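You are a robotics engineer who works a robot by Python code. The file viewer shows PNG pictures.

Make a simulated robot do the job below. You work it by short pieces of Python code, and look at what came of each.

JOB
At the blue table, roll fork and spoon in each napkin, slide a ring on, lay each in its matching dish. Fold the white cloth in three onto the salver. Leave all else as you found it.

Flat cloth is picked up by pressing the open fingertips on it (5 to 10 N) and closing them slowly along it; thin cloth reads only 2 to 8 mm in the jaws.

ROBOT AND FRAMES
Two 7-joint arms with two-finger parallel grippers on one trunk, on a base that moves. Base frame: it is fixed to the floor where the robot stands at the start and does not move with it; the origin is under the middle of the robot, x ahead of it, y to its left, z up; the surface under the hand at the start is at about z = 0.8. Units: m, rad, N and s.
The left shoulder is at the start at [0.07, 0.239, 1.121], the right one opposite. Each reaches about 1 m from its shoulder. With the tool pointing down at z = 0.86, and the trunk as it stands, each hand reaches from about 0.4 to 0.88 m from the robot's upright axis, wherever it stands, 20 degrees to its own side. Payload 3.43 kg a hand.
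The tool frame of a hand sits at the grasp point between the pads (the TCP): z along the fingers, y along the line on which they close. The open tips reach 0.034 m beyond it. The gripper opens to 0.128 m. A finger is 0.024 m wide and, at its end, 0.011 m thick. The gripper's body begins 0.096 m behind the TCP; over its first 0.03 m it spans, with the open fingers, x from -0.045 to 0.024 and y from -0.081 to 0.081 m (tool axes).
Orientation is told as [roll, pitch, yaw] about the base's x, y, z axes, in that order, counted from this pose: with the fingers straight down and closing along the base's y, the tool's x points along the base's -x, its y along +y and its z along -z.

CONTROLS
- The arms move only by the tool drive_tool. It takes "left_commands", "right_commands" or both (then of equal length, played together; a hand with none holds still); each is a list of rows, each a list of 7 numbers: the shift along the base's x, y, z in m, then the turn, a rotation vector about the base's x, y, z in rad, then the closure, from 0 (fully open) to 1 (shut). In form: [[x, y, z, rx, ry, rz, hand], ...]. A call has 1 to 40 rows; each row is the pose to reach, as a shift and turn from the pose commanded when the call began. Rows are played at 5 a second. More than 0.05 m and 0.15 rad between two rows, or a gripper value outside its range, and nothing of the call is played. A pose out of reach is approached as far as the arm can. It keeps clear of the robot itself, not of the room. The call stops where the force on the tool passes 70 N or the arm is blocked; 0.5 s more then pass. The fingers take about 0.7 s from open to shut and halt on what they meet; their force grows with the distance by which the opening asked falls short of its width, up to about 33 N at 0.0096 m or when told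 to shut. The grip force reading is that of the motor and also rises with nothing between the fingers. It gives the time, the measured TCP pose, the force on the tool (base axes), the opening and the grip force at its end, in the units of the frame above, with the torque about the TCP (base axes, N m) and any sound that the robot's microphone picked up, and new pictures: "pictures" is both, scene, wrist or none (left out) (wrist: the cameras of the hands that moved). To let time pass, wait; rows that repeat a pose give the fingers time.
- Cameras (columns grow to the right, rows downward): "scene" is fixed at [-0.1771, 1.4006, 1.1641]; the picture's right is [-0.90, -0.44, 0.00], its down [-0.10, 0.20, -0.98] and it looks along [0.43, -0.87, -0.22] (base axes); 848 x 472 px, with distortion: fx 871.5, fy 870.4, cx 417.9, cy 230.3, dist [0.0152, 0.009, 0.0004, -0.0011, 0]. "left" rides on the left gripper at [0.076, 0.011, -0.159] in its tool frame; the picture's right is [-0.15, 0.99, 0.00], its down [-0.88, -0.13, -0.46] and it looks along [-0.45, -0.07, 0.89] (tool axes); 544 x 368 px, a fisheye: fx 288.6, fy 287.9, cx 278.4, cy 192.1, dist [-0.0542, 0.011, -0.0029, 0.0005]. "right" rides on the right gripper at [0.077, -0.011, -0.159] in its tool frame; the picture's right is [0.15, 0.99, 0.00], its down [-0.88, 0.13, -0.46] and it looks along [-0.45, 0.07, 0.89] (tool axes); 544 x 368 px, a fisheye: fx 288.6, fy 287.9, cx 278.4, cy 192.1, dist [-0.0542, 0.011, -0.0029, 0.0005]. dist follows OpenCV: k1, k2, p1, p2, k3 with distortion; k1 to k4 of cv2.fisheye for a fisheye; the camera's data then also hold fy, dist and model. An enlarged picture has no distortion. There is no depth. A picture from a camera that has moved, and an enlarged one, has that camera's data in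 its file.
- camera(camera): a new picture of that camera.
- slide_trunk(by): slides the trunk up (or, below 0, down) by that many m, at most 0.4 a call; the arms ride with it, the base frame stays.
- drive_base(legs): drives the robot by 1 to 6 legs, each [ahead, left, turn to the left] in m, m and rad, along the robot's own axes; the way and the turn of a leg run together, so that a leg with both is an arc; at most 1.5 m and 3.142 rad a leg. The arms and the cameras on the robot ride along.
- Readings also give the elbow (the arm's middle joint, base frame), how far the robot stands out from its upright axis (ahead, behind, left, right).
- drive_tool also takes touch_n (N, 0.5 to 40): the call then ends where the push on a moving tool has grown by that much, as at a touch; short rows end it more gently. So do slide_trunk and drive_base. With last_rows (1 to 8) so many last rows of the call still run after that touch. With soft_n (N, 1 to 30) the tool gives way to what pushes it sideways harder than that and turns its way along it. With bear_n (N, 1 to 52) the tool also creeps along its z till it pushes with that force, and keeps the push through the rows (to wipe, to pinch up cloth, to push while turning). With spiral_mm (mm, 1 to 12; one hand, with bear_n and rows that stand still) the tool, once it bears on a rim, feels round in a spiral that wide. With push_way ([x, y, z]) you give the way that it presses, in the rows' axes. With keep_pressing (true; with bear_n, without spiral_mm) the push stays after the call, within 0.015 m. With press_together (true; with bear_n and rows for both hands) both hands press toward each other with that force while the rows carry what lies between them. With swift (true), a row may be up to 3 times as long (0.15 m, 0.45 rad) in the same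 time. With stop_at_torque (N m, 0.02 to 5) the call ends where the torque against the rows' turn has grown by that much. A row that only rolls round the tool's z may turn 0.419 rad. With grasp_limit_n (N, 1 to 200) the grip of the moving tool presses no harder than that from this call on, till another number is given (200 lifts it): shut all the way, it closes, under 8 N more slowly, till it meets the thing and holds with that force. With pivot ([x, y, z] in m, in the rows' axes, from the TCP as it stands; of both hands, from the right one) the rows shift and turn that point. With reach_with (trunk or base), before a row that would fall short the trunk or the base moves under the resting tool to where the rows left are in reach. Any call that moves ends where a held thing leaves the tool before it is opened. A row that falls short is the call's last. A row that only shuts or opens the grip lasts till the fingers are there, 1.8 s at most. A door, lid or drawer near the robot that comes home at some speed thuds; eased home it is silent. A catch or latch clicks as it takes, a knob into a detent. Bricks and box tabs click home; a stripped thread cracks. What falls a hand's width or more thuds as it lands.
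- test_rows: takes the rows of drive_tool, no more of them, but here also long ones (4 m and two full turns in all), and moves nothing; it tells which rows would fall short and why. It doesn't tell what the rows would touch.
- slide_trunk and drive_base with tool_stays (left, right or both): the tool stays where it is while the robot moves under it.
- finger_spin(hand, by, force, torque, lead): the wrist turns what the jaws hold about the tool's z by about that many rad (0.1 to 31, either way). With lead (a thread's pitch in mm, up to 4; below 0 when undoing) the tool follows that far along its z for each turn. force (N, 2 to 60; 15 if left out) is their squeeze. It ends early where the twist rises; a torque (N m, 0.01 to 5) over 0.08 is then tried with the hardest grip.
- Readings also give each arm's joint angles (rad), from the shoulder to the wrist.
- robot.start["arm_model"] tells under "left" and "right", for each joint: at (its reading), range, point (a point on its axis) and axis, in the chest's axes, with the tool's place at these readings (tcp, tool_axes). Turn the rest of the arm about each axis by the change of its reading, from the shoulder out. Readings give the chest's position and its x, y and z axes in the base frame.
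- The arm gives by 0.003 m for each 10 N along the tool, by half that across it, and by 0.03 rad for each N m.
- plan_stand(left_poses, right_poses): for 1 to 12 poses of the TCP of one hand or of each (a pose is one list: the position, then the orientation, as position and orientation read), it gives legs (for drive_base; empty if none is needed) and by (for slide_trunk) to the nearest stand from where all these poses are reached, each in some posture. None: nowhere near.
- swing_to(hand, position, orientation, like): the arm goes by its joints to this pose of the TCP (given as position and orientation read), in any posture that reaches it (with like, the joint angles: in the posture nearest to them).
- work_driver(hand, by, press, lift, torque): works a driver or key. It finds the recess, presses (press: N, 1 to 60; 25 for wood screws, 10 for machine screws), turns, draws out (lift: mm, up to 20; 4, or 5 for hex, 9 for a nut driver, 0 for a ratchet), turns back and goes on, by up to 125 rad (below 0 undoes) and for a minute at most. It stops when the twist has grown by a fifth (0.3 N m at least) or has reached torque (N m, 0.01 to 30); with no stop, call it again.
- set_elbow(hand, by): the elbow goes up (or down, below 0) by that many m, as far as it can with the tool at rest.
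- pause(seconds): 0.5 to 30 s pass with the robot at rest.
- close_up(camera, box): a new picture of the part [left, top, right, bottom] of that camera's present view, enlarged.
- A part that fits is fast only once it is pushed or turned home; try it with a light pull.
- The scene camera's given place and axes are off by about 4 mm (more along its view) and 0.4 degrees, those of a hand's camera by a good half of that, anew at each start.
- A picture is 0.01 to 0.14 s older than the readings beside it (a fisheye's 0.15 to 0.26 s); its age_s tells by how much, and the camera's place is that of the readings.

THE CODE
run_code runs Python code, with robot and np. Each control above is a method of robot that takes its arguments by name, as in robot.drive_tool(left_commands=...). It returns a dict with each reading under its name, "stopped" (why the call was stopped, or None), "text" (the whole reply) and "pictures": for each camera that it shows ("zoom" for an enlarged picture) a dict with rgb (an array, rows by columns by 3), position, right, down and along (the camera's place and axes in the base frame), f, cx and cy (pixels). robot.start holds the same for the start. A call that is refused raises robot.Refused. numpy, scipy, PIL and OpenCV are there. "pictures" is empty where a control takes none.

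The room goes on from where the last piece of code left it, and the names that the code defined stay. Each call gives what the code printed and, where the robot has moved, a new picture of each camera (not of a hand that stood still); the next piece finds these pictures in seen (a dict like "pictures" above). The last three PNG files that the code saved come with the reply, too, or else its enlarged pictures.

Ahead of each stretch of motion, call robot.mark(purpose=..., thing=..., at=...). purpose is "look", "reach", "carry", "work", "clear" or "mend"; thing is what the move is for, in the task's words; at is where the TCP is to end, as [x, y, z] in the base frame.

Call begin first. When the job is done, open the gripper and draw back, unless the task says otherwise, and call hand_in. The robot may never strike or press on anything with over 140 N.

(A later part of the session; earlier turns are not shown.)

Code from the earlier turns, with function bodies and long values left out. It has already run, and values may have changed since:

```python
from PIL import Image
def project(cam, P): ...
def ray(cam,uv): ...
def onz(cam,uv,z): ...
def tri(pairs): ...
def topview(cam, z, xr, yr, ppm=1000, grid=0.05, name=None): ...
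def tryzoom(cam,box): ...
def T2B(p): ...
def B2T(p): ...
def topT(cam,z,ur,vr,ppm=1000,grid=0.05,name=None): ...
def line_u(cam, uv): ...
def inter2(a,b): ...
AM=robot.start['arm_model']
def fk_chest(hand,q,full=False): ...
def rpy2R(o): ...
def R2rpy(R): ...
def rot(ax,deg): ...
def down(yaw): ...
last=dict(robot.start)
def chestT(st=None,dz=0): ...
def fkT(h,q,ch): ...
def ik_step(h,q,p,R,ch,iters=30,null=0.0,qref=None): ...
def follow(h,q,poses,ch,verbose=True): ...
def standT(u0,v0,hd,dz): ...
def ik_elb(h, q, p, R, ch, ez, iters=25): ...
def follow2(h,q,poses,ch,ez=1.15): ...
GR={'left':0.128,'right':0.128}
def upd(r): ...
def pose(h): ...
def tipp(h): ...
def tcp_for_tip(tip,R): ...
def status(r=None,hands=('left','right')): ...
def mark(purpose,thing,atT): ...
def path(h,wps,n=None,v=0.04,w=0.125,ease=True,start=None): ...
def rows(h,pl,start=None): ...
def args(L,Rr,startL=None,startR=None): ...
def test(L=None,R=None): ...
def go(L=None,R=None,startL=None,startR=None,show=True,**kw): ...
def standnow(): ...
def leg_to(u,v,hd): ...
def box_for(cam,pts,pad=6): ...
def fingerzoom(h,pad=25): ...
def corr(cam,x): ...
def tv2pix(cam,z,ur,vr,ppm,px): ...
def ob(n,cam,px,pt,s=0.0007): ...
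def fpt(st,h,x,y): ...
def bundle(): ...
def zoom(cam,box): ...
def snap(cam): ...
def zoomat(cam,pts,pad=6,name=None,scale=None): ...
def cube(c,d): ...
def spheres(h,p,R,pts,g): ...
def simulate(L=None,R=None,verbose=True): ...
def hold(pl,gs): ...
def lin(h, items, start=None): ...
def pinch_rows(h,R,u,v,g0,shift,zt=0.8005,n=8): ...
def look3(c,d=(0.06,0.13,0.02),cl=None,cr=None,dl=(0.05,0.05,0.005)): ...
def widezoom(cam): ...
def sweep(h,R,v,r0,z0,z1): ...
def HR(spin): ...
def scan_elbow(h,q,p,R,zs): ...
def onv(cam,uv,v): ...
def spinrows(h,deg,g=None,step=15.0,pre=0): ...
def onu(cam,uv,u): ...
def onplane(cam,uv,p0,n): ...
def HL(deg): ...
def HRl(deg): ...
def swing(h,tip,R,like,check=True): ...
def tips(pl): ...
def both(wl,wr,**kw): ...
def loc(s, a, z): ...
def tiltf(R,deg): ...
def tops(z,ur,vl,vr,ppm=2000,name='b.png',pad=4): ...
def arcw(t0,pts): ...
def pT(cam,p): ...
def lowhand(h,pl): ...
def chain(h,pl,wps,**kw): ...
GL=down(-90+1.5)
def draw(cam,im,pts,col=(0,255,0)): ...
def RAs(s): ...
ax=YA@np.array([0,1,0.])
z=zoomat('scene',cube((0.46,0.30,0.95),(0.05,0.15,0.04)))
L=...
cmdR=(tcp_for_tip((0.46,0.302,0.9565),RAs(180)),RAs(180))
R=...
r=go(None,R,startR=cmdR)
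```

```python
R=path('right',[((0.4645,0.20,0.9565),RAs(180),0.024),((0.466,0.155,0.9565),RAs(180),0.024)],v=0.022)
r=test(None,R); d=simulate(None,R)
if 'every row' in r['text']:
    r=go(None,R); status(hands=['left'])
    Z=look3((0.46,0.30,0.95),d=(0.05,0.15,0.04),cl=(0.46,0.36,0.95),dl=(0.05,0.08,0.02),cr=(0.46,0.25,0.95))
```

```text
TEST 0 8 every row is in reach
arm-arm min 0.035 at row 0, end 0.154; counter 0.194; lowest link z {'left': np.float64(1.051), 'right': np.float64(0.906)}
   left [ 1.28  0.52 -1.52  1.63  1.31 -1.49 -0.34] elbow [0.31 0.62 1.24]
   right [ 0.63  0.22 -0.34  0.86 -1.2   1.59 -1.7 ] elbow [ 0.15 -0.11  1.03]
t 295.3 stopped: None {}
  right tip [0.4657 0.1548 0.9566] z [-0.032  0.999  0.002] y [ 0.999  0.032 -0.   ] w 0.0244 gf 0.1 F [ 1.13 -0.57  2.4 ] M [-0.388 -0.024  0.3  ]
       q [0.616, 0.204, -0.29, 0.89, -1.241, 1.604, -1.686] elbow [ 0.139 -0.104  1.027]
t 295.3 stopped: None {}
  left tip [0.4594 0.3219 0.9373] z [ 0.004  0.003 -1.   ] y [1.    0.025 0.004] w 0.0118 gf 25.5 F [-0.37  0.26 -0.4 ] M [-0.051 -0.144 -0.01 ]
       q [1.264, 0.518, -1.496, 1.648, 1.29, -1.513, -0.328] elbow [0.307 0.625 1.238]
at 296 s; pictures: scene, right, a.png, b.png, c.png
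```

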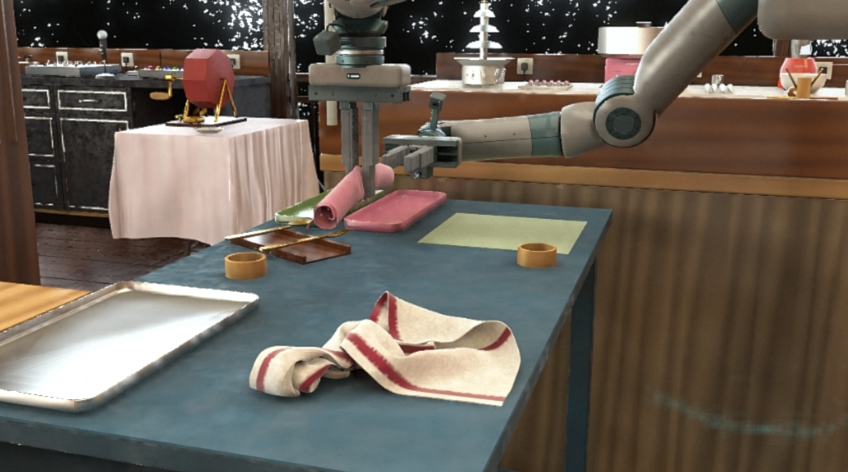

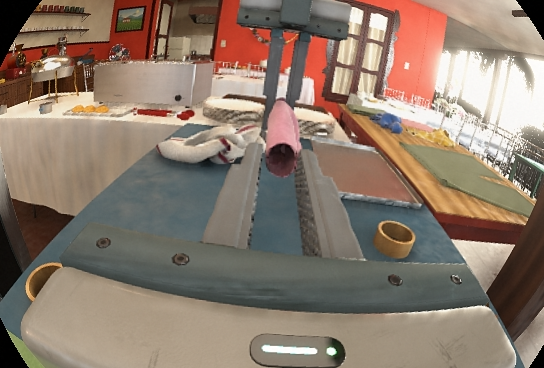

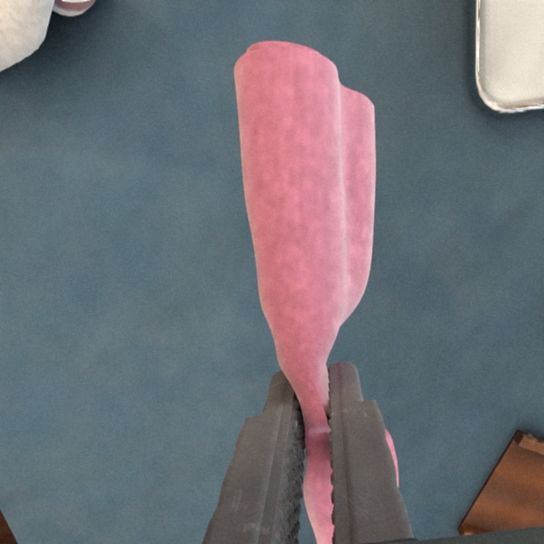

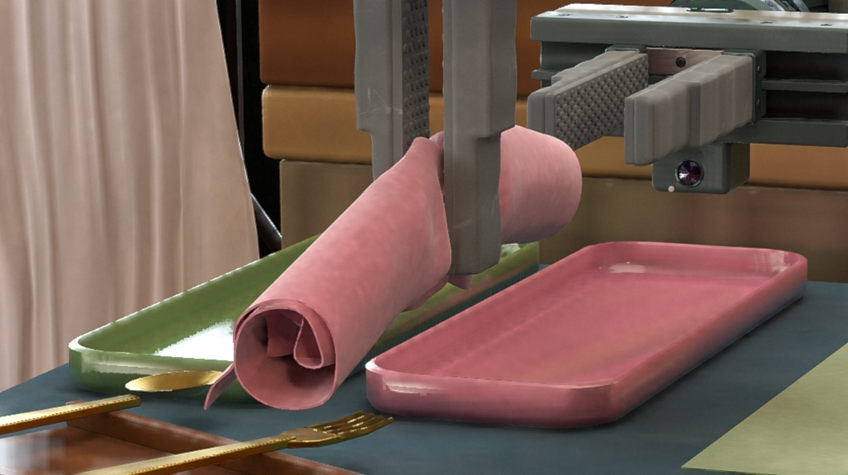

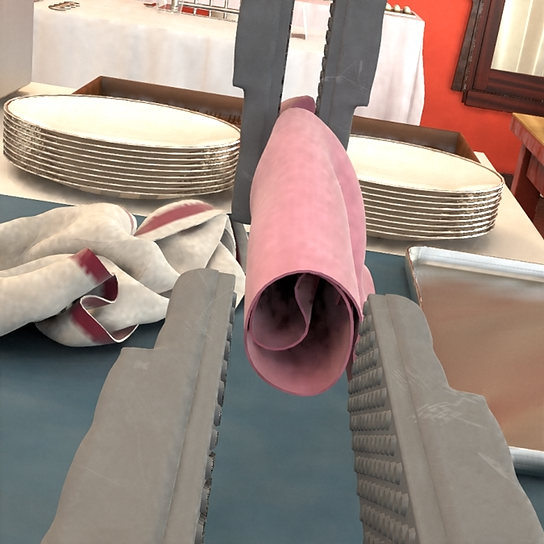

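```python
zr=Z['right']; zs=Z['scene']
for px in [(302,333),(302,272),(305,394),(245,333),(360,333)]:
    print(px,np.round(onv(zr,px,0.19),4),np.round(onv(zr,px,0.195),4))
print(np.round(onv(zs,(581,180),0.19),4),np.round(onv(zs,(581,180),0.195),4),np.round(onv(zs,(520,126),0.19),4),np.round(onv(zs,(540,238),0.19),4))
p,res=tri([(zr,(245,333)),(zs,(581,180))]); print(np.round(B2T(p),4),res)
RV=down(-90)
R=path('right',[((0.43,0.13,0.955),rot('u',-15)@RAs(180),0.04),((0.30,0.095,0.915),rot('u',20)@RV,0.08),((0.253,0.092,0.865),RV,0.085)])
print(lowhand('right',R))
r=test(None,R); d=simulate(None,R); print(np.round(d,3))
```

```text
(302, 333) [[0.4678 0.19   0.9455]] [[0.4679 0.195  0.9436]]
(302, 272) [[0.4656 0.19   0.9601]] [[0.4657 0.195  0.9586]]
(305, 394) [[0.4708 0.19   0.9302]] [[0.471 0.195 0.928]]
(245, 333) [[0.4545 0.19   0.9434]] [[0.4544 0.195  0.9415]]
(360, 333) [[0.4812 0.19   0.9476]] [[0.4816 0.195  0.9458]]
[[0.4571 0.19   0.9446]] [[0.4554 0.195  0.9454]] [[0.4796 0.19   0.9624]] [[0.4724 0.19   0.9231]]
[0.4557 0.1905 0.944 ] [0.0013927082711724145, 0.0013927082711724938]
[0.917 0.929 0.943 0.942 0.94  0.937 0.934 0.929 0.924 0.919 0.912 0.903 0.887 0.873 0.865]
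TEST 0 15 every row is in reach
arm-arm min 0.140 at row 14, end 0.140; counter 0.058; lowest link z {'left': np.float64(1.051), 'right': np.float64(0.918)}
   left [ 1.29  0.52 -1.54  1.63  1.32 -1.48 -0.33] elbow [0.31 0.62 1.25]
   right [ 0.83  0.55 -1.32  2.11 -2.2   1.73 -0.24] elbow [ 0.15 -0.23  1.1 ]
[0.158 0.167 0.176 0.183 0.189 0.195 0.202 0.208 0.21  0.193 0.176 0.16  0.148 0.142 0.14 ]
at 296 s; pictures: scene
```

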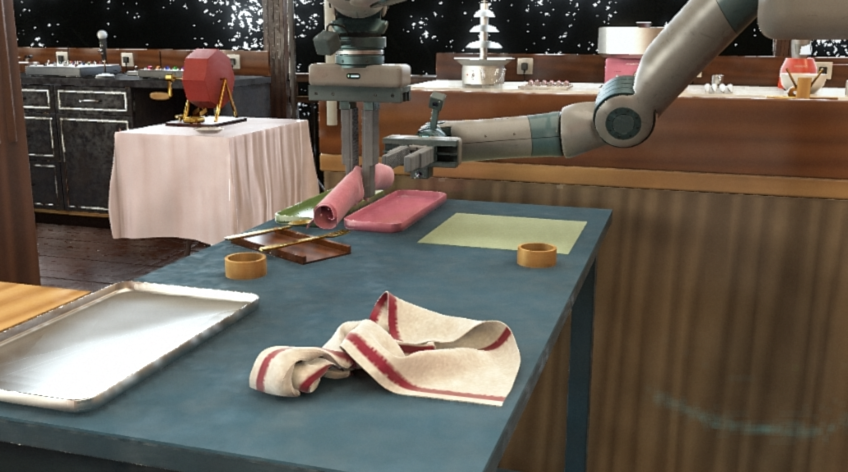

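```python
if 'every row' in r['text']:
    mark('reach','ring',(0.253,0.092,0.842))
    r=go(None,R); status(hands=['left'])
    zz=zoomat('right',cube((0.253,0.092,0.82),(0.05,0.05,0.01)),pad=4)
    im=topT(zz,0.827,(0.20,0.31),(0.04,0.15),4000,grid=0.01); Image.fromarray(im).save('a.png')
```

```text
t 299.3 stopped: None {}
  right tip [0.2525 0.0922 0.8657] z [-0.002 -0.007 -1.   ] y [ 1.    -0.001 -0.002] w 0.0836 gf 0.0 F [ 0.45 -0.37  0.5 ] M [0.064 0.092 0.03 ]
       q [0.709, 0.518, -1.166, 2.117, -2.262, 1.847, -0.316] elbow [ 0.122 -0.211  1.068]
t 299.3 stopped: None {}
  left tip [0.4594 0.3219 0.9372] z [ 0.004  0.003 -1.   ] y [1.    0.025 0.004] w 0.0118 gf 24.3 F [-0.28  0.14  0.2 ] M [-0.019 -0.129  0.   ]
       q [1.264, 0.518, -1.496, 1.646, 1.29, -1.513, -0.33] elbow [0.307 0.625 1.238]
at 299 s; pictures: scene, right, a.png
```

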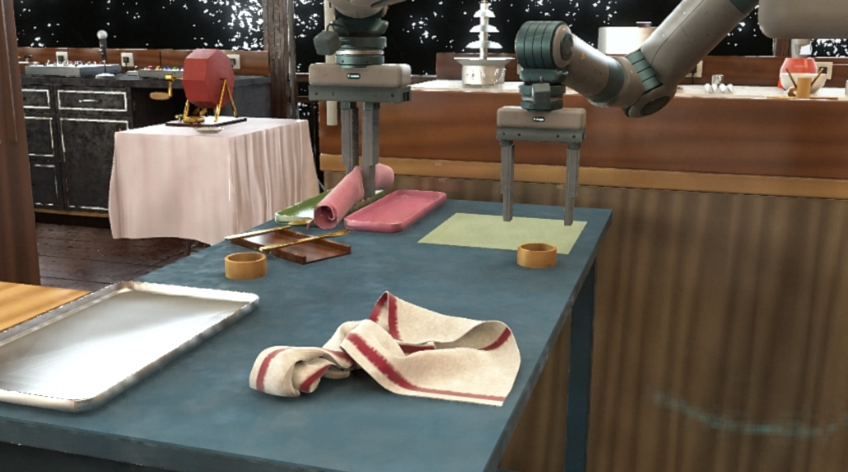

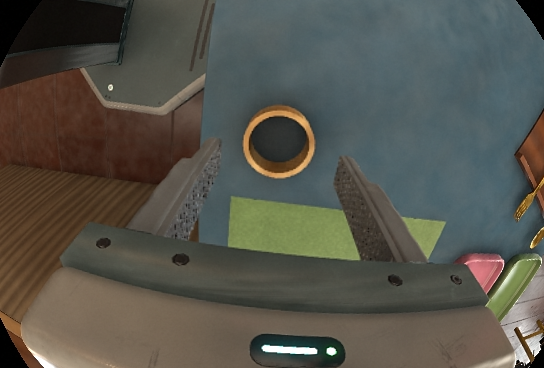

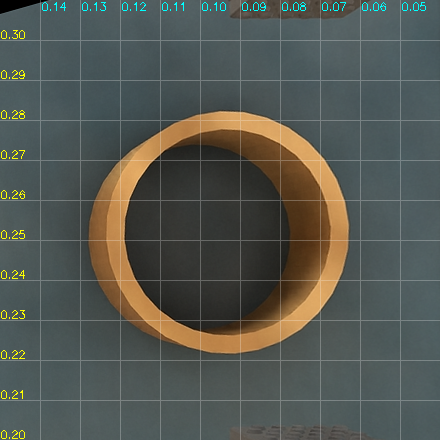

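```python
R=path('right',[((0.252,0.0932,0.83),RV,0.08),((0.252,0.0932,0.808),RV,0.074,2)],v=0.02)
R=hold(R,[0.066,0.056,0.04,0.04])
r=test(None,R)
if 'every row' in r['text']:
    r=go(None,R,grasp_limit_n=15)
RT=rot('z',3.0)@HR(180)
R=path('right',[((0.255,0.093,0.85),RV,None),((0.32,0.11,0.92),rot('u',30)@RV,None),((0.44,0.145,0.95),rot('u',-12)@RT,None),((0.470,0.160,0.946),RT,None)])
print(lowhand('right',R))
r=test(None,R); d=simulate(None,R); print(np.round(d,3))
```

```text
TEST 0 10 every row is in reach
t 302.3 stopped: None {}
  right tip [0.2514 0.0935 0.8078] z [-0.003  0.002 -1.   ] y [ 1.     0.001 -0.003] w 0.0596 gf 12.9 F [ 0.08 -0.11  0.4 ] M [0.   0.   0.02]
       q [0.716, 0.543, -1.306, 2.018, -2.311, 1.665, -0.323] elbow [ 0.118 -0.218  1.07 ]
[0.825 0.852 0.873 0.89  0.903 0.912 0.918 0.923 0.928 0.932 0.935 0.937 0.938 0.923 0.908 0.901]
TEST 0 16 every row is in reach
arm-arm min 0.140 at row 1, end 0.149; counter 0.045; lowest link z {'left': np.float64(1.051), 'right': np.float64(0.896)}
   left [ 1.29  0.52 -1.54  1.63  1.32 -1.48 -0.34] elbow [0.31 0.62 1.25]
   right [ 0.7   0.25 -0.56  0.75 -1.02  1.54 -1.8 ] elbow [ 0.16 -0.12  1.05]
[0.146 0.14  0.149 0.158 0.168 0.181 0.197 0.201 0.192 0.184 0.177 0.17  0.164 0.158 0.152 0.149]
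at 302 s; pictures: scene, right
```

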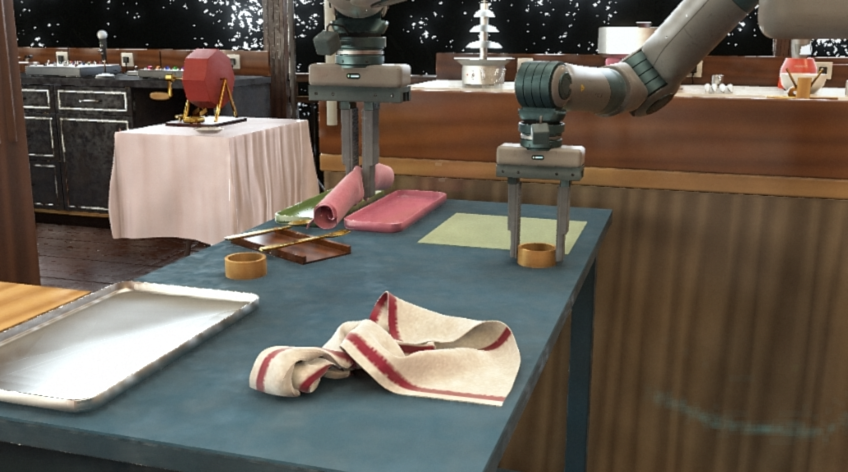

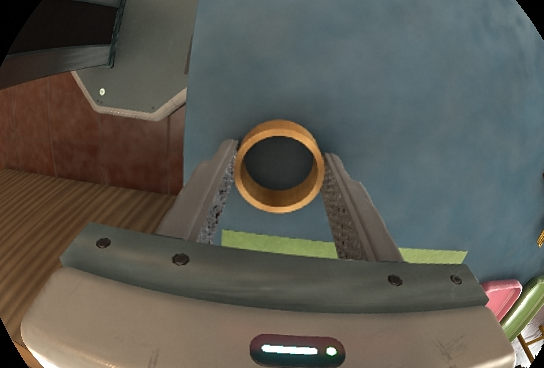

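```python
R=path('right',[((0.256,0.098,0.85),RV,None),((0.32,0.13,0.915),rot('u',30)@RV,None),((0.44,0.152,0.948),rot('u',-12)@RT,None),((0.470,0.160,0.946),RT,None)])
r=test(None,R); d=simulate(None,R)
if 'every row' in r['text']:
    mark('carry','ring',(0.464,0.262,0.952))
    r=go(None,R); status(hands=['left'])
    Z=look3((0.465,0.24,0.95),d=(0.045,0.09,0.035),cl=(0.46,0.36,0.95),dl=(0.05,0.08,0.02),cr=(0.468,0.20,0.95))
```

```text
TEST 0 16 every row is in reach
arm-arm min 0.136 at row 1, end 0.149; counter 0.056; lowest link z {'left': np.float64(1.051), 'right': np.float64(0.896)}
   left [ 1.29  0.52 -1.54  1.63  1.32 -1.48 -0.34] elbow [0.31 0.62 1.25]
   right [ 0.7   0.25 -0.55  0.75 -1.03  1.54 -1.8 ] elbow [ 0.16 -0.12  1.05]
t 306.1 stopped: None {}
  right tip [0.4704 0.1595 0.9453] z [-0.049  0.999  0.002] y [0.999 0.049 0.001] w 0.0596 gf 12.7 F [ 0.87 -0.94  2.1 ] M [-0.368 -0.027  0.25 ]
       q [0.702, 0.278, -0.607, 0.784, -0.967, 1.511, -1.81] elbow [ 0.158 -0.127  1.052]
t 306.1 stopped: None {}
  left tip [0.4593 0.3218 0.9374] z [ 0.005  0.003 -1.   ] y [1.    0.025 0.005] w 0.0118 gf 24.9 F [-0.65  0.4  -0.2 ] M [-0.06  -0.203 -0.01 ]
       q [1.264, 0.52, -1.496, 1.649, 1.29, -1.513, -0.328] elbow [0.307 0.625 1.239]
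at 306 s; pictures: scene, right, a.png, b.png, c.png
```

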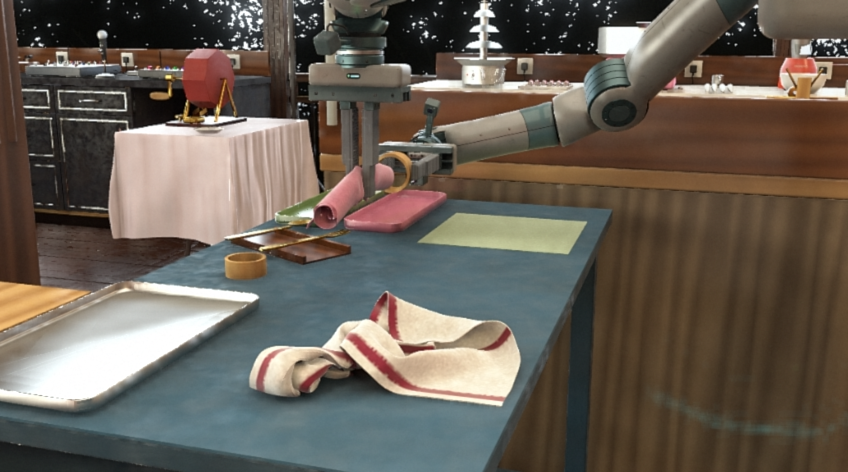

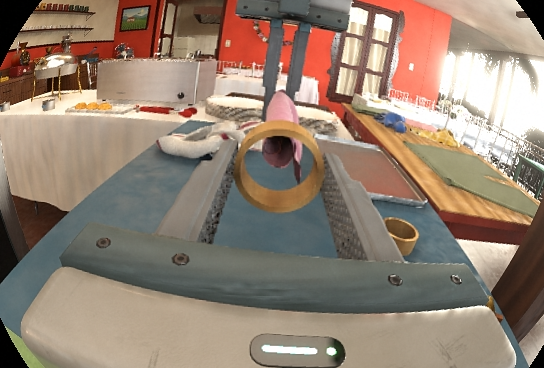

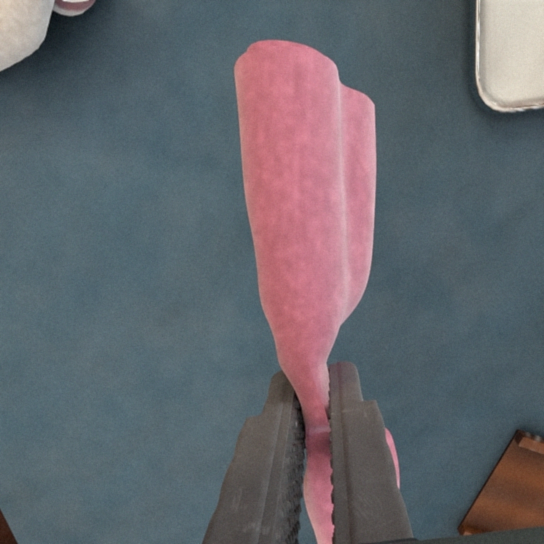

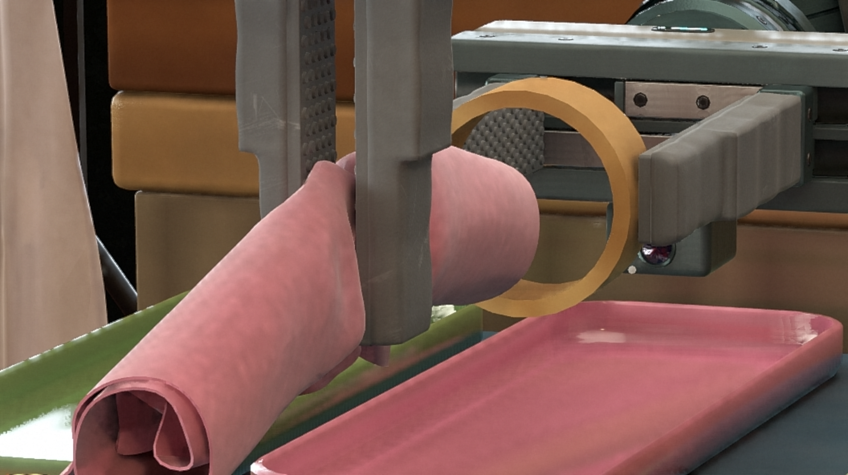

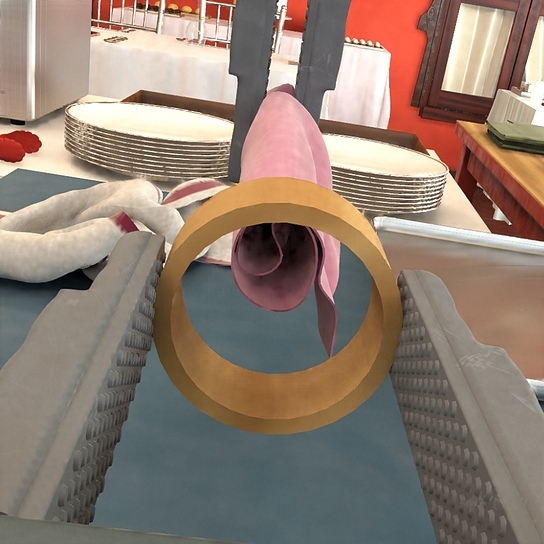

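```python
zr=Z['right']
for px in [(332,357),(275,312),(232,265),(320,265)]:
    print(px,np.round(onv(zr,px,0.19),4),np.round(onv(zr,px,0.2),4))
N0=np.array([0.4595,0.322,0.953]); E0=np.array([0.469,0.19,0.9455]); axr=(N0-E0)/np.linalg.norm(N0-E0)
def about(h,c,axis,deg,n=None,start=None):
    p,R_=start if start is not None else pose(h); n=n or int(np.ceil(abs(deg)/7.5))+2
    sp=np.minimum(1,np.minimum(np.arange(1,n+1),np.arange(n,0,-1))/2.0); s=np.cumsum(sp)/sp.sum()
    return [(c+rot(axis,deg*x)@(p-c),rot(axis,deg*x)@R_,GR[h]) for x in s]
L=about('left',N0,axr,-45)
print(np.round(L[-1][0],3),np.round(L[-1][1][:,2],3))
r=test(L,None); d=simulate(L,None)
```

```text
(332, 357) [[0.4902 0.19   0.9164]] [[0.4912 0.2    0.9119]]
(275, 312) [[0.4703 0.19   0.9285]] [[0.4704 0.2    0.9244]]
(232, 265) [[0.4554 0.19   0.9412]] [[0.4548 0.2    0.9378]]
(320, 265) [[0.4813 0.19   0.9455]] [[0.4819 0.2    0.9422]]
[0.446 0.321 0.966] [ 0.709  0.037 -0.704]
TEST 8 0 every row is in reach
arm-arm min 0.150 at row 7, end 0.150; counter 0.176; lowest link z {'left': np.float64(0.969), 'right': np.float64(0.895)}
   left [ 1.17  0.57 -1.74  2.09  0.3  -1.57  0.15] elbow [0.29 0.64 1.2 ]
   right [ 0.72  0.27 -0.63  0.76 -0.95  1.51 -1.82] elbow [ 0.16 -0.13  1.05]
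at 306 s; pictures: scene
```

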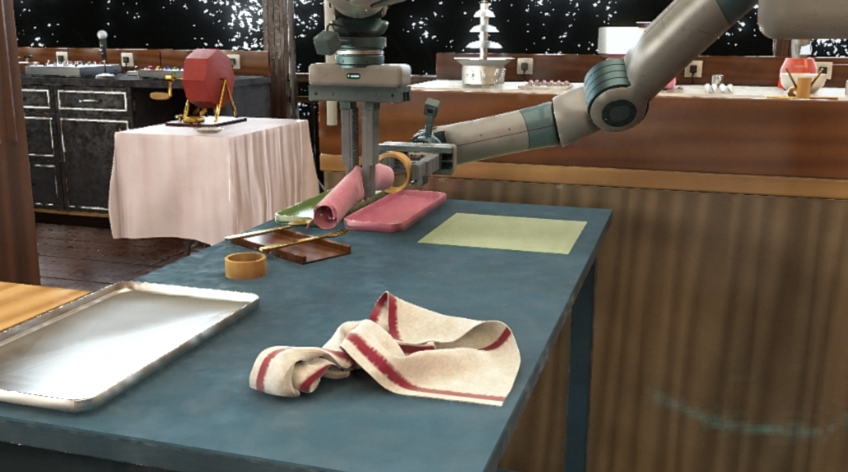

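```python
L=about('left',N0,axr,-60)
r=test(L,None); d=simulate(L,None)
if 'every row' in r['text'] and min(d)>0.03:
    mark('work','pink napkin',L[-1][0])
    r=go(L,None)
    Z=look3((0.465,0.28,0.95),d=(0.045,0.14,0.035),cl=(0.46,0.36,0.95),dl=(0.035,0.06,0.03),cr=(0.468,0.20,0.95))
```

```text
TEST 10 0 every row is in reach
arm-arm min 0.150 at row 6, end 0.150; counter 0.175; lowest link z {'left': np.float64(0.931), 'right': np.float64(0.895)}
   left [ 1.09  0.54 -1.84  2.09 -0.07 -1.66  0.22] elbow [0.27 0.64 1.17]
   right [ 0.72  0.27 -0.64  0.76 -0.95  1.51 -1.82] elbow [ 0.16 -0.13  1.05]
t 308.9 stopped: None {}
  left tip [0.4734 0.3225 0.9444] z [ 0.864  0.037 -0.502] y [ 0.503 -0.057  0.862] w 0.0118 gf 25.2 F [ 0.81 -2.75 -0.3 ] M [ 0.267 -0.039  0.43 ]
       q [1.091, 0.541, -1.834, 2.098, -0.065, -1.672, 0.216] elbow [0.273 0.638 1.168]
at 309 s; pictures: scene, right, left, a.png, b.png, c.png
```

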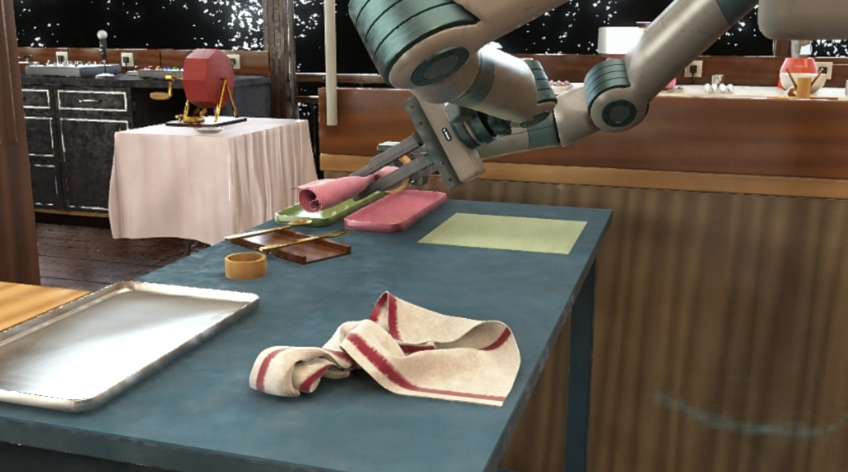

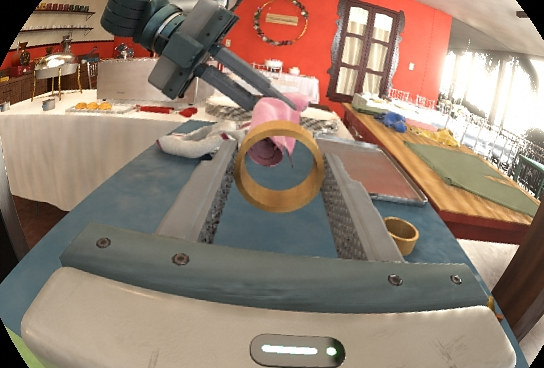

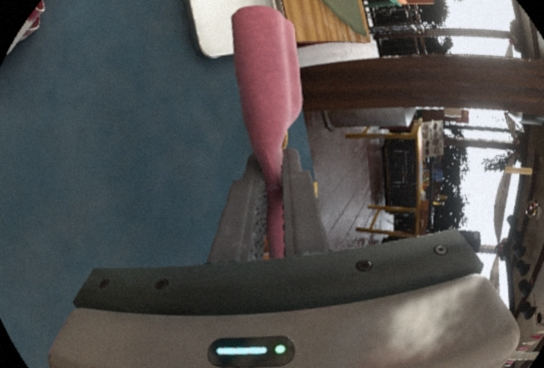

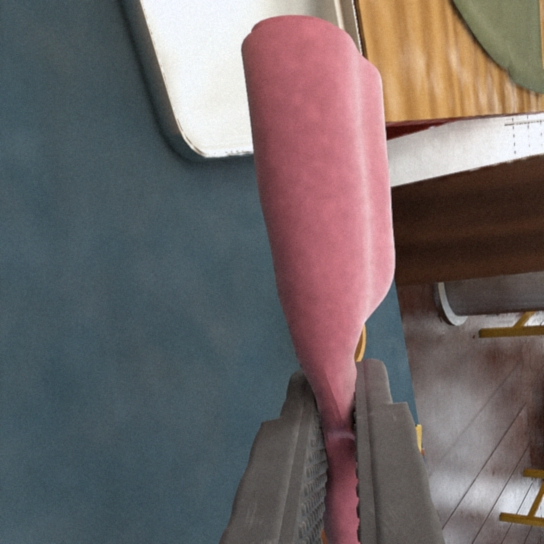

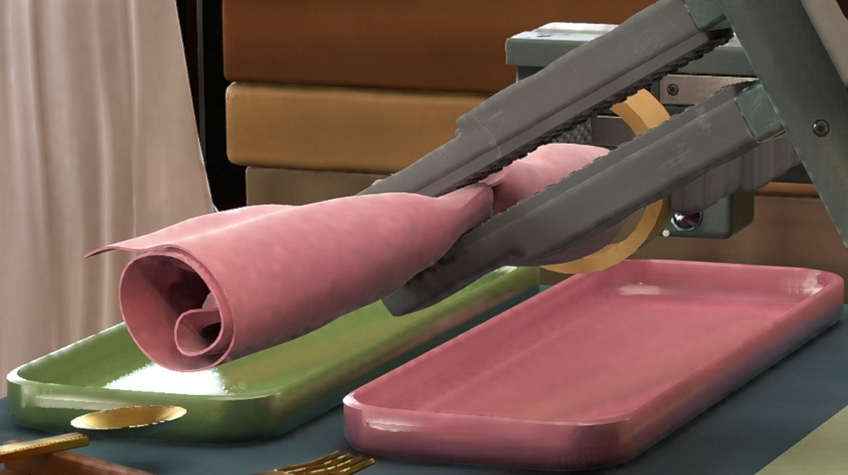

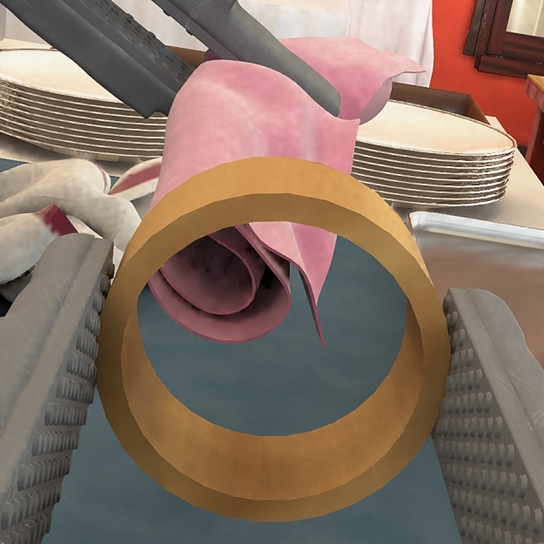

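```python
zr=Z['right']
for px in [(324,349),(232,342),(148,283),(290,290),(305,265),(215,228)]:
    print(px,np.round(onv(zr,px,0.19),4))
print('ring rear inner')
vr=tipp('right')[1]-0.019
for px in [(122,350),(424,350),(272,223),(272,498)]:
    print(px,np.round(onv(zr,px,vr),4))
print('ring front inner')
for px in [(136,300),(408,305),(272,436)]:
    print(px,np.round(onv(zr,px,vr+0.027),4))
print('tail edge along the roll')
for px,v_ in [((335,240),0.22),((350,175),0.27),((360,120),0.30)]:
    print(px,np.round(onv(zr,px,v_),4))
```

```text
(324, 349) [[0.4818 0.19   0.9301]]
(232, 342) [[0.462  0.19   0.9285]]
(148, 283) [[0.4427 0.19   0.9388]]
(290, 290) [[0.4725 0.19   0.9421]]
(305, 265) [[0.4748 0.19   0.948 ]]
(215, 228) [[0.4553 0.19   0.9528]]
ring rear inner
(122, 350) [[0.4452 0.1406 0.9439]]
(424, 350) [[0.4954 0.1406 0.9523]]
(272, 223) [[0.4671 0.1406 0.9696]]
(272, 498) [[0.4745 0.1406 0.9198]]
ring front inner
(136, 300) [[0.4434 0.1676 0.943 ]]
(408, 305) [[0.4947 0.1676 0.9505]]
(272, 436) [[0.4733 0.1676 0.9187]]
tail edge along the roll
(335, 240) [[0.4815 0.22   0.9456]]
(350, 175) [[0.485  0.27   0.9496]]
(360, 120) [[0.4866 0.3    0.9591]]
at 309 s; pictures: none, as the robot has not moved
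```

```python
R=path('right',[((0.464,0.170,0.9395),RT,None,2),((0.4635,0.183,0.939),RT,None,2),((0.4635,0.212,0.940),RT,None,3)],v=0.012)
print(np.round(tips(R),4))
r=test(None,R)
if 'every row' in r['text']:
    mark('work','ring',(0.466,0.262,0.951))
    r=go(None,R); status(hands=['left'])
    zr=zoomat('right',cube((0.464,0.21,0.945),(0.05,0.05,0.005)),name='a.png')
```

```text
[[0.4687 0.1614 0.9435]
 [0.4657 0.1652 0.941 ]
 [0.464  0.1705 0.9395]
 [0.4636 0.1762 0.9391]
 [0.4635 0.1828 0.939 ]
 [0.4635 0.1906 0.9391]
 [0.4635 0.1997 0.9394]
 [0.4635 0.2077 0.9398]
 [0.4635 0.212  0.94  ]]
TEST 0 9 every row is in reach
t 311.0 stopped: None {}
  right tip [0.4638 0.2121 0.9401] z [-0.049  0.999  0.001] y [0.999 0.049 0.001] w 0.0596 gf 12.3 F [ 1.28 -0.9   1.9 ] M [-0.318 -0.034  0.33 ]
       q [0.67, 0.23, -0.628, 0.853, -0.991, 1.421, -1.782] elbow [ 0.152 -0.106  1.038]
t 311.0 stopped: None {}
  left tip [0.4736 0.3225 0.9444] z [ 0.864  0.037 -0.502] y [ 0.503 -0.055  0.863] w 0.0118 gf 24.6 F [ 0.63 -2.62 -0.3 ] M [ 0.251 -0.077  0.4  ]
       q [1.091, 0.541, -1.834, 2.098, -0.065, -1.672, 0.216] elbow [0.273 0.638 1.168]
at 311 s; pictures: scene, right, a.png
```

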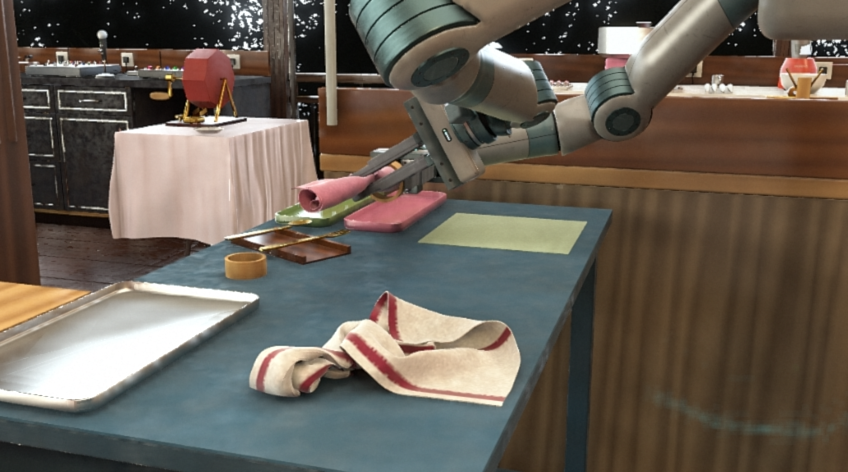

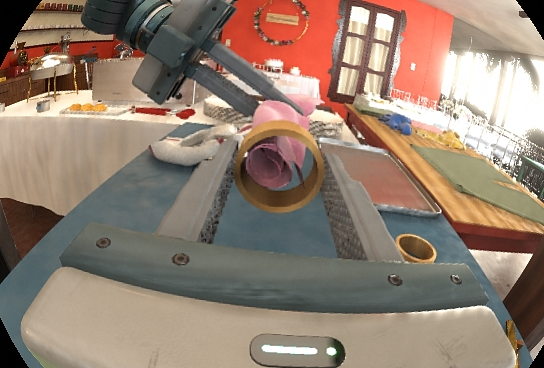

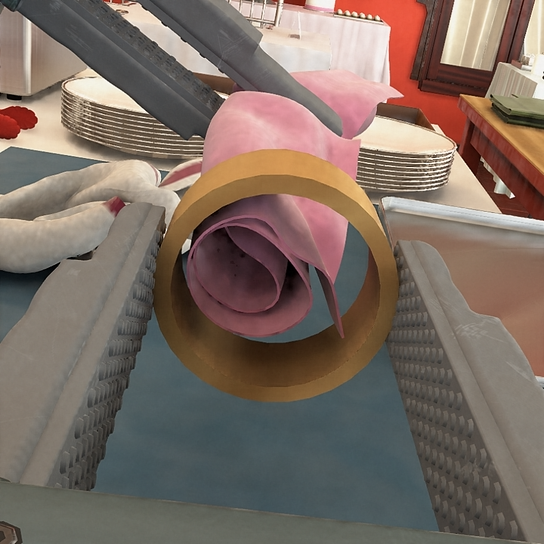

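```python
R=path('right',[((0.4635,0.25,0.945),RT,None),((0.465,0.297,0.951),RT,None)],v=0.014)
r=test(None,R); d=simulate(None,R)
if 'every row' in r['text']:
    r=go(None,R); status(hands=['left'])
    Z=look3((0.465,0.30,0.95),d=(0.045,0.14,0.035),cl=(0.46,0.36,0.95),dl=(0.05,0.07,0.02),cr=(0.464,0.26,0.95))
```

```text
TEST 0 8 every row is in reach
arm-arm min 0.013 at row 7, end 0.013; counter 0.201; lowest link z {'left': np.float64(0.932), 'right': np.float64(0.891)}
   left [ 1.07  0.55 -1.8   2.09 -0.07 -1.66  0.19] elbow [0.27 0.64 1.16]
   right [ 0.68  0.12 -0.67  0.87 -1.04  1.3  -1.74] elbow [ 0.16 -0.06  1.03]
t 313.1 stopped: None {}
  right tip [0.465  0.2972 0.951 ] z [-0.05   0.999 -0.   ] y [ 0.999  0.05  -0.   ] w 0.0596 gf 12.7 F [ 1.07 -0.97  2.2 ] M [-0.378 -0.026  0.31 ]
       q [0.668, 0.133, -0.67, 0.904, -1.037, 1.295, -1.731] elbow [ 0.159 -0.064  1.033]
t 313.1 stopped: None {}
  left tip [0.4735 0.3228 0.9444] z [ 0.864  0.037 -0.502] y [ 0.503 -0.055  0.863] w 0.0118 gf 24.6 F [ 0.95 -2.46 -0.4 ] M [ 0.242 -0.076  0.39 ]
       q [1.091, 0.541, -1.834, 2.098, -0.065, -1.672, 0.216] elbow [0.273 0.638 1.168]
at 313 s; pictures: scene, right, a.png, b.png, c.png
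```

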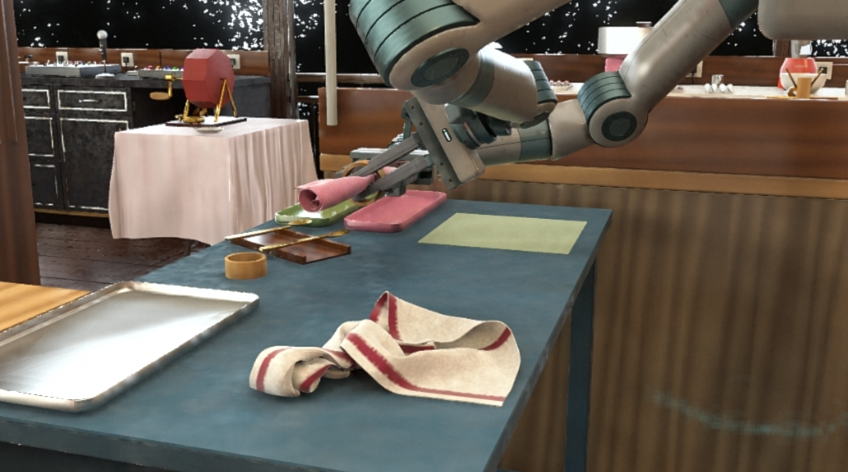

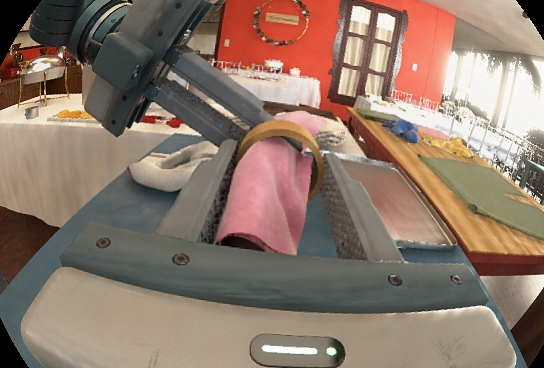

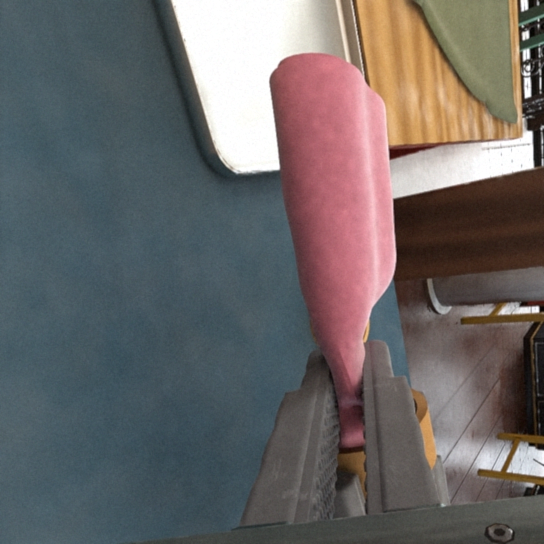

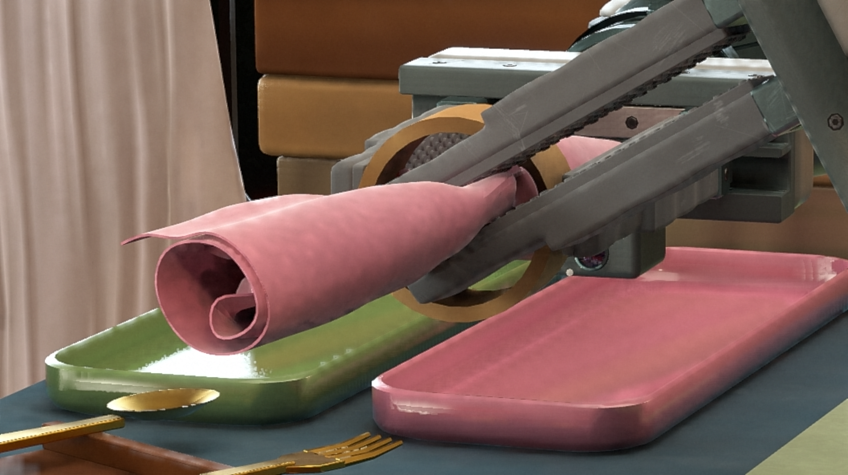

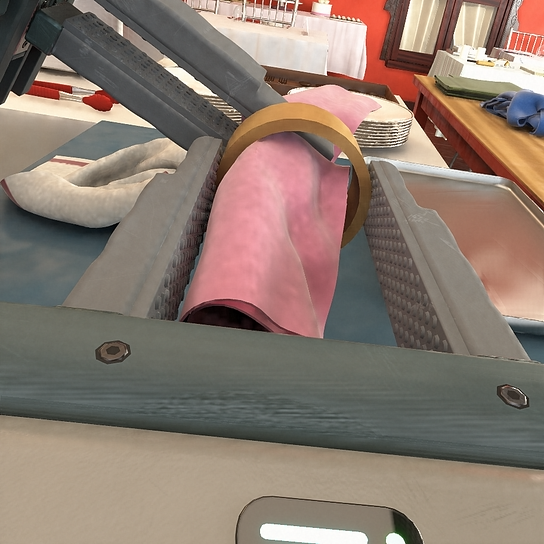

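```python
print(chestT()); print(standnow())
print({k:v for k,v in last.items() if k not in('text',) and not k.startswith('left') and not k.startswith('right')})
print(np.round(AM['left']['range'],2))
```

```text
(array([[ 0.996 ,  0.0892,  0.0042],
       [-0.0892,  0.996 ,  0.0001],
       [-0.0042, -0.0005,  1.    ]]), array([-0.1643,  0.2426,  1.3521]))
(np.float64(-0.1730058929519426), np.float64(0.2422432888727797), np.float64(-5.357155384473197))
{'stopped': None, 't': 313.1, 'trunk travel left (down, up)': [-0.833, 0.107], 'robot x, y, heading': [-0.2063, 0.2146, 0.052], 'stands out': [0.72, 0.3, 0.51, 0.36], 'chest position': [-0.1977, 0.2162, 1.3521], 'chest axes': [[0.9984, 0.0561, -0.0042], [-0.0561, 0.9984, -0.0005], [0.0041, 0.0007, 1.0]], 'pictures': {'scene': {'position': array([-0.1771,  1.4006,  1.1641]), 'right': array([-0.8958, -0.4444,  0.    ]), 'down': array([-0.0984,  0.1984, -0.9752]), 'along': array([ 0.4334, -0.8736, -0.2215]), 'f': 871.5, 'cx': 417.9, 'cy': 230.3, 'fy': 870.4, 'dist': array([ 0.0152,  0.009 ,  0.0004, -0.0011,  0.    ]), 'model': 'radial', 'age_s': 0.079, 'rgb': array([[[ 93,  71,  62],
        [126, 107, 102],
        [139, 123, 119],
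        ...,
        [183, 166, 151],
        [196, 186, 175],
        [192, 188, 181]],

       [[ 91,  69,  60],
        [123, 105,  99],
        [140, 125, 122],
        ...,
        [178, 161, 144],
        [178, 167, 154],
        [114, 108, 101]],

       [[ 90,  69,  58],
        [120, 102,  95],
        [144, 129, 124],
        ...,
        [173, 155, 137],
        [168, 155, 142],
        [ 80,  72,  65]],

       ...,

       [[ 35,  39,  37],
        [ 37,  41,  38],
        [ 37,  40,  38],
        ...,
        [ 75,  56,  38],
        [ 77,  57,  40],
        [ 81,  61,  42]],

       [[ 35,  39,  37],
        [ 37,  41,  38],
        [ 36,  40,  38],
        ...,
        [ 76,  56,  39],
        [ 77,  58,  40],
        [ 80,  61,  42]],

       [[ 35,  39,  37],
        [ 35,  39,  37],
        [ 34,  39,  36],
        ...,
        [ 78,  58,  39],
        [ 77,  57,  39],
        [ 80,  61,  42]]], shape=(472, 848, 3), dtype=uint8)}, 'right': {'position': array([0.491 , 0.091 , 1.2014]), 'right': array([-0.1454,  0.9893,  0.0002]), 'down': array([0.8815, 0.1295, 0.4541]), 'along': array([ 0.4493,  0.0661, -0.8909]), 'f': 288.6, 'cx': 278.4, 'cy': 192.1, 'fy': 287.9, 'dist': array([-0.0542,  0.011 , -0.0029,  0.0005]), 'model': 'fisheye', 'age_s': 0.2, 'rgb': array([[[2, 0, 0],
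        [1, 1, 1],
        [0, 0, 0],
        ...,
        [0, 0, 0],
        [0, 0, 0],
        [0, 0, 0]],

       [[0, 0, 0],
        [0, 0, 0],
        [0, 0, 0],
        ...,
        [1, 1, 1],
        [0, 1, 0],
        [0, 1, 0]],

       [[0, 0, 0],
        [0, 0, 0],
        [1, 2, 1],
        ...,
        [1, 1, 2],
        [1, 2, 2],
        [2, 3, 2]],

       ...,

       [[0, 0, 0],
        [1, 1, 1],
        [1, 2, 1],
        ...,
        [1, 2, 2],
        [1, 0, 1],
        [1, 1, 1]],

       [[1, 0, 0],
        [1, 1, 1],
        [1, 1, 1],
        ...,
        [1, 1, 1],
        [1, 1, 0],
        [2, 2, 1]],

       [[1, 1, 1],
        [0, 0, 0],
        [0, 0, 0],
        ...,
        [0, 1, 0],
        [1, 2, 1],
        [2, 2, 2]]], shape=(368, 544, 3), dtype=uint8)}, 'left': {'position': array([0.3591, 0.5368, 1.2056]), 'right': array([ 0.1431,  0.9897, -0.0006]), 'down': array([ 0.88  , -0.1269,  0.4579]), 'along': array([ 0.4531, -0.0661, -0.8891]), 'f': 288.6, 'cx': 278.4, 'cy': 192.1, 'fy': 287.9, 'dist': array([-0.0542,  0.011 , -0.0029,  0.0005]), 'model': 'fisheye', 'age_s': 0.228, 'rgb': array([[[0, 0, 0],
        [0, 0, 0],
        [1, 1, 2],
        ...,
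        [0, 1, 0],
        [2, 3, 3],
        [0, 2, 2]],

       [[0, 1, 0],
        [0, 2, 2],
        [1, 2, 3],
        ...,
        [1, 2, 1],
        [2, 3, 1],
        [0, 0, 0]],

       [[2, 3, 1],
        [0, 0, 2],
        [0, 0, 1],
        ...,
        [0, 2, 1],
        [3, 3, 3],
        [0, 0, 0]],

       ...,

       [[0, 0, 0],
        [1, 3, 0],
        [0, 2, 0],
        ...,
        [2, 1, 1],
        [2, 0, 0],
        [0, 0, 0]],

       [[0, 0, 0],
        [0, 0, 0],
        [0, 0, 0],
        ...,
        [2, 1, 0],
        [0, 0, 1],
        [0, 0, 2]],

       [[0, 0, 0],
        [0, 1, 0],
        [2, 0, 0],
        ...,
        [0, 0, 0],
        [0, 0, 0],
        [0, 0, 0]]], shape=(368, 544, 3), dtype=uint8)}}, 'arm_model': {'left': {'at': [2.61223, 1.40848, -2.26701, 1.95686, 1.83137, -1.823, 0.52779], 'range': [[-1.15192, 2.96706], [-0.40143, 2.56563], [-2.56563, 2.56563], [0.03491, 2.51327], [-2.86234, 2.86234], [-2.00713, 2.00713], [-3.00197, 3.00197]], 'point': [[0.066, 0.1607, 0.001], [0.066, 0.2368, 0.0012], [0.0765, 0.3636, 0.0194], [0.1313, 0.6554, 0.0729], [0.2352, 0.6312, 0.1087], [0.4264, 0.5197, 0.167], [0.4269, 0.52, 0.112]], 'axis': [[0.0, -1.0, -0.0023], [-0.8649, -0.0012, 0.5019], [-0.0811, -0.9865, -0.1421], [0.346, 0.1058, -0.9322], [-0.8354, 0.487, -0.2548], [-0.5018, -0.8649, -0.008], [-0.0087, -0.0042, 1.0]], 'slides': [False, False, False, False, False, False, False], 'tcp': [0.4285, 0.5207, -0.0689], 'tool_axes': [[-1.0, -0.002, -0.0087], [-0.002, 1.0, 0.0042], [0.0087, 0.0042, -1.0]]}, 'right': {'at': [1.8216, 0.04643, -1.48178, 1.45002, -1.33326, 1.69506, -1.70938], 'range': [[-1.15192, 2.96706], [-0.40143, 2.56563], [-2.56563, 2.56563], [0.03491, 2.51327], [-2.86234, 2.86234], [-2.00713, 2.00713], [-3.00197, 3.00197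]], 'point': [[0.066, -0.1659, 0.0002], [0.066, -0.2421, 0.0], [0.1903, -0.2481, 0.0323], [0.4809, -0.2297, 0.1109], [0.5271, -0.1294, 0.1326], [0.5589, 0.0953, 0.1622], [0.5591, 0.0956, 0.1072]], 'axis': [[0.0, -1.0, -0.0023], [0.2515, 0.0023, -0.9678], [0.9668, -0.047, 0.2512], [-0.2545, -0.0911, 0.9628], [0.1386, 0.9818, 0.1296], [-0.9901, 0.1403, -0.004], [0.0047, 0.005, -1.0]], 'slides': [False, False, False, False, False, False, False], 'tcp': [0.56, 0.0965, -0.0738], 'tool_axes': [[-1.0, 0.0022, -0.0047], [0.0022, 1.0, 0.005], [0.0047, 0.005, -1.0]]}}, 'stopped in row 7 (right hand)': "the force on the tool changed by as much as was asked; the commanded pose now lies on the row's line, as far along as the tool got", 'stopped in row 7 (left hand)': "the force on the tool changed by as much as was asked; the commanded pose now lies on the row's line, as far along as the tool got", 'stopped in row 8 (left hand)': "the force on the tool changed by as much as was asked; the commanded pose now lies on the row's line, as far along as the tool got"}
[[-1.15  2.97]
 [-0.4   2.57]
 [-2.57  2.57]
 [ 0.03  2.51]
 [-2.86  2.86]
 [-2.01  2.01]
 [-3.    3.  ]]
at 313 s; pictures: none, as the robot has not moved
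```

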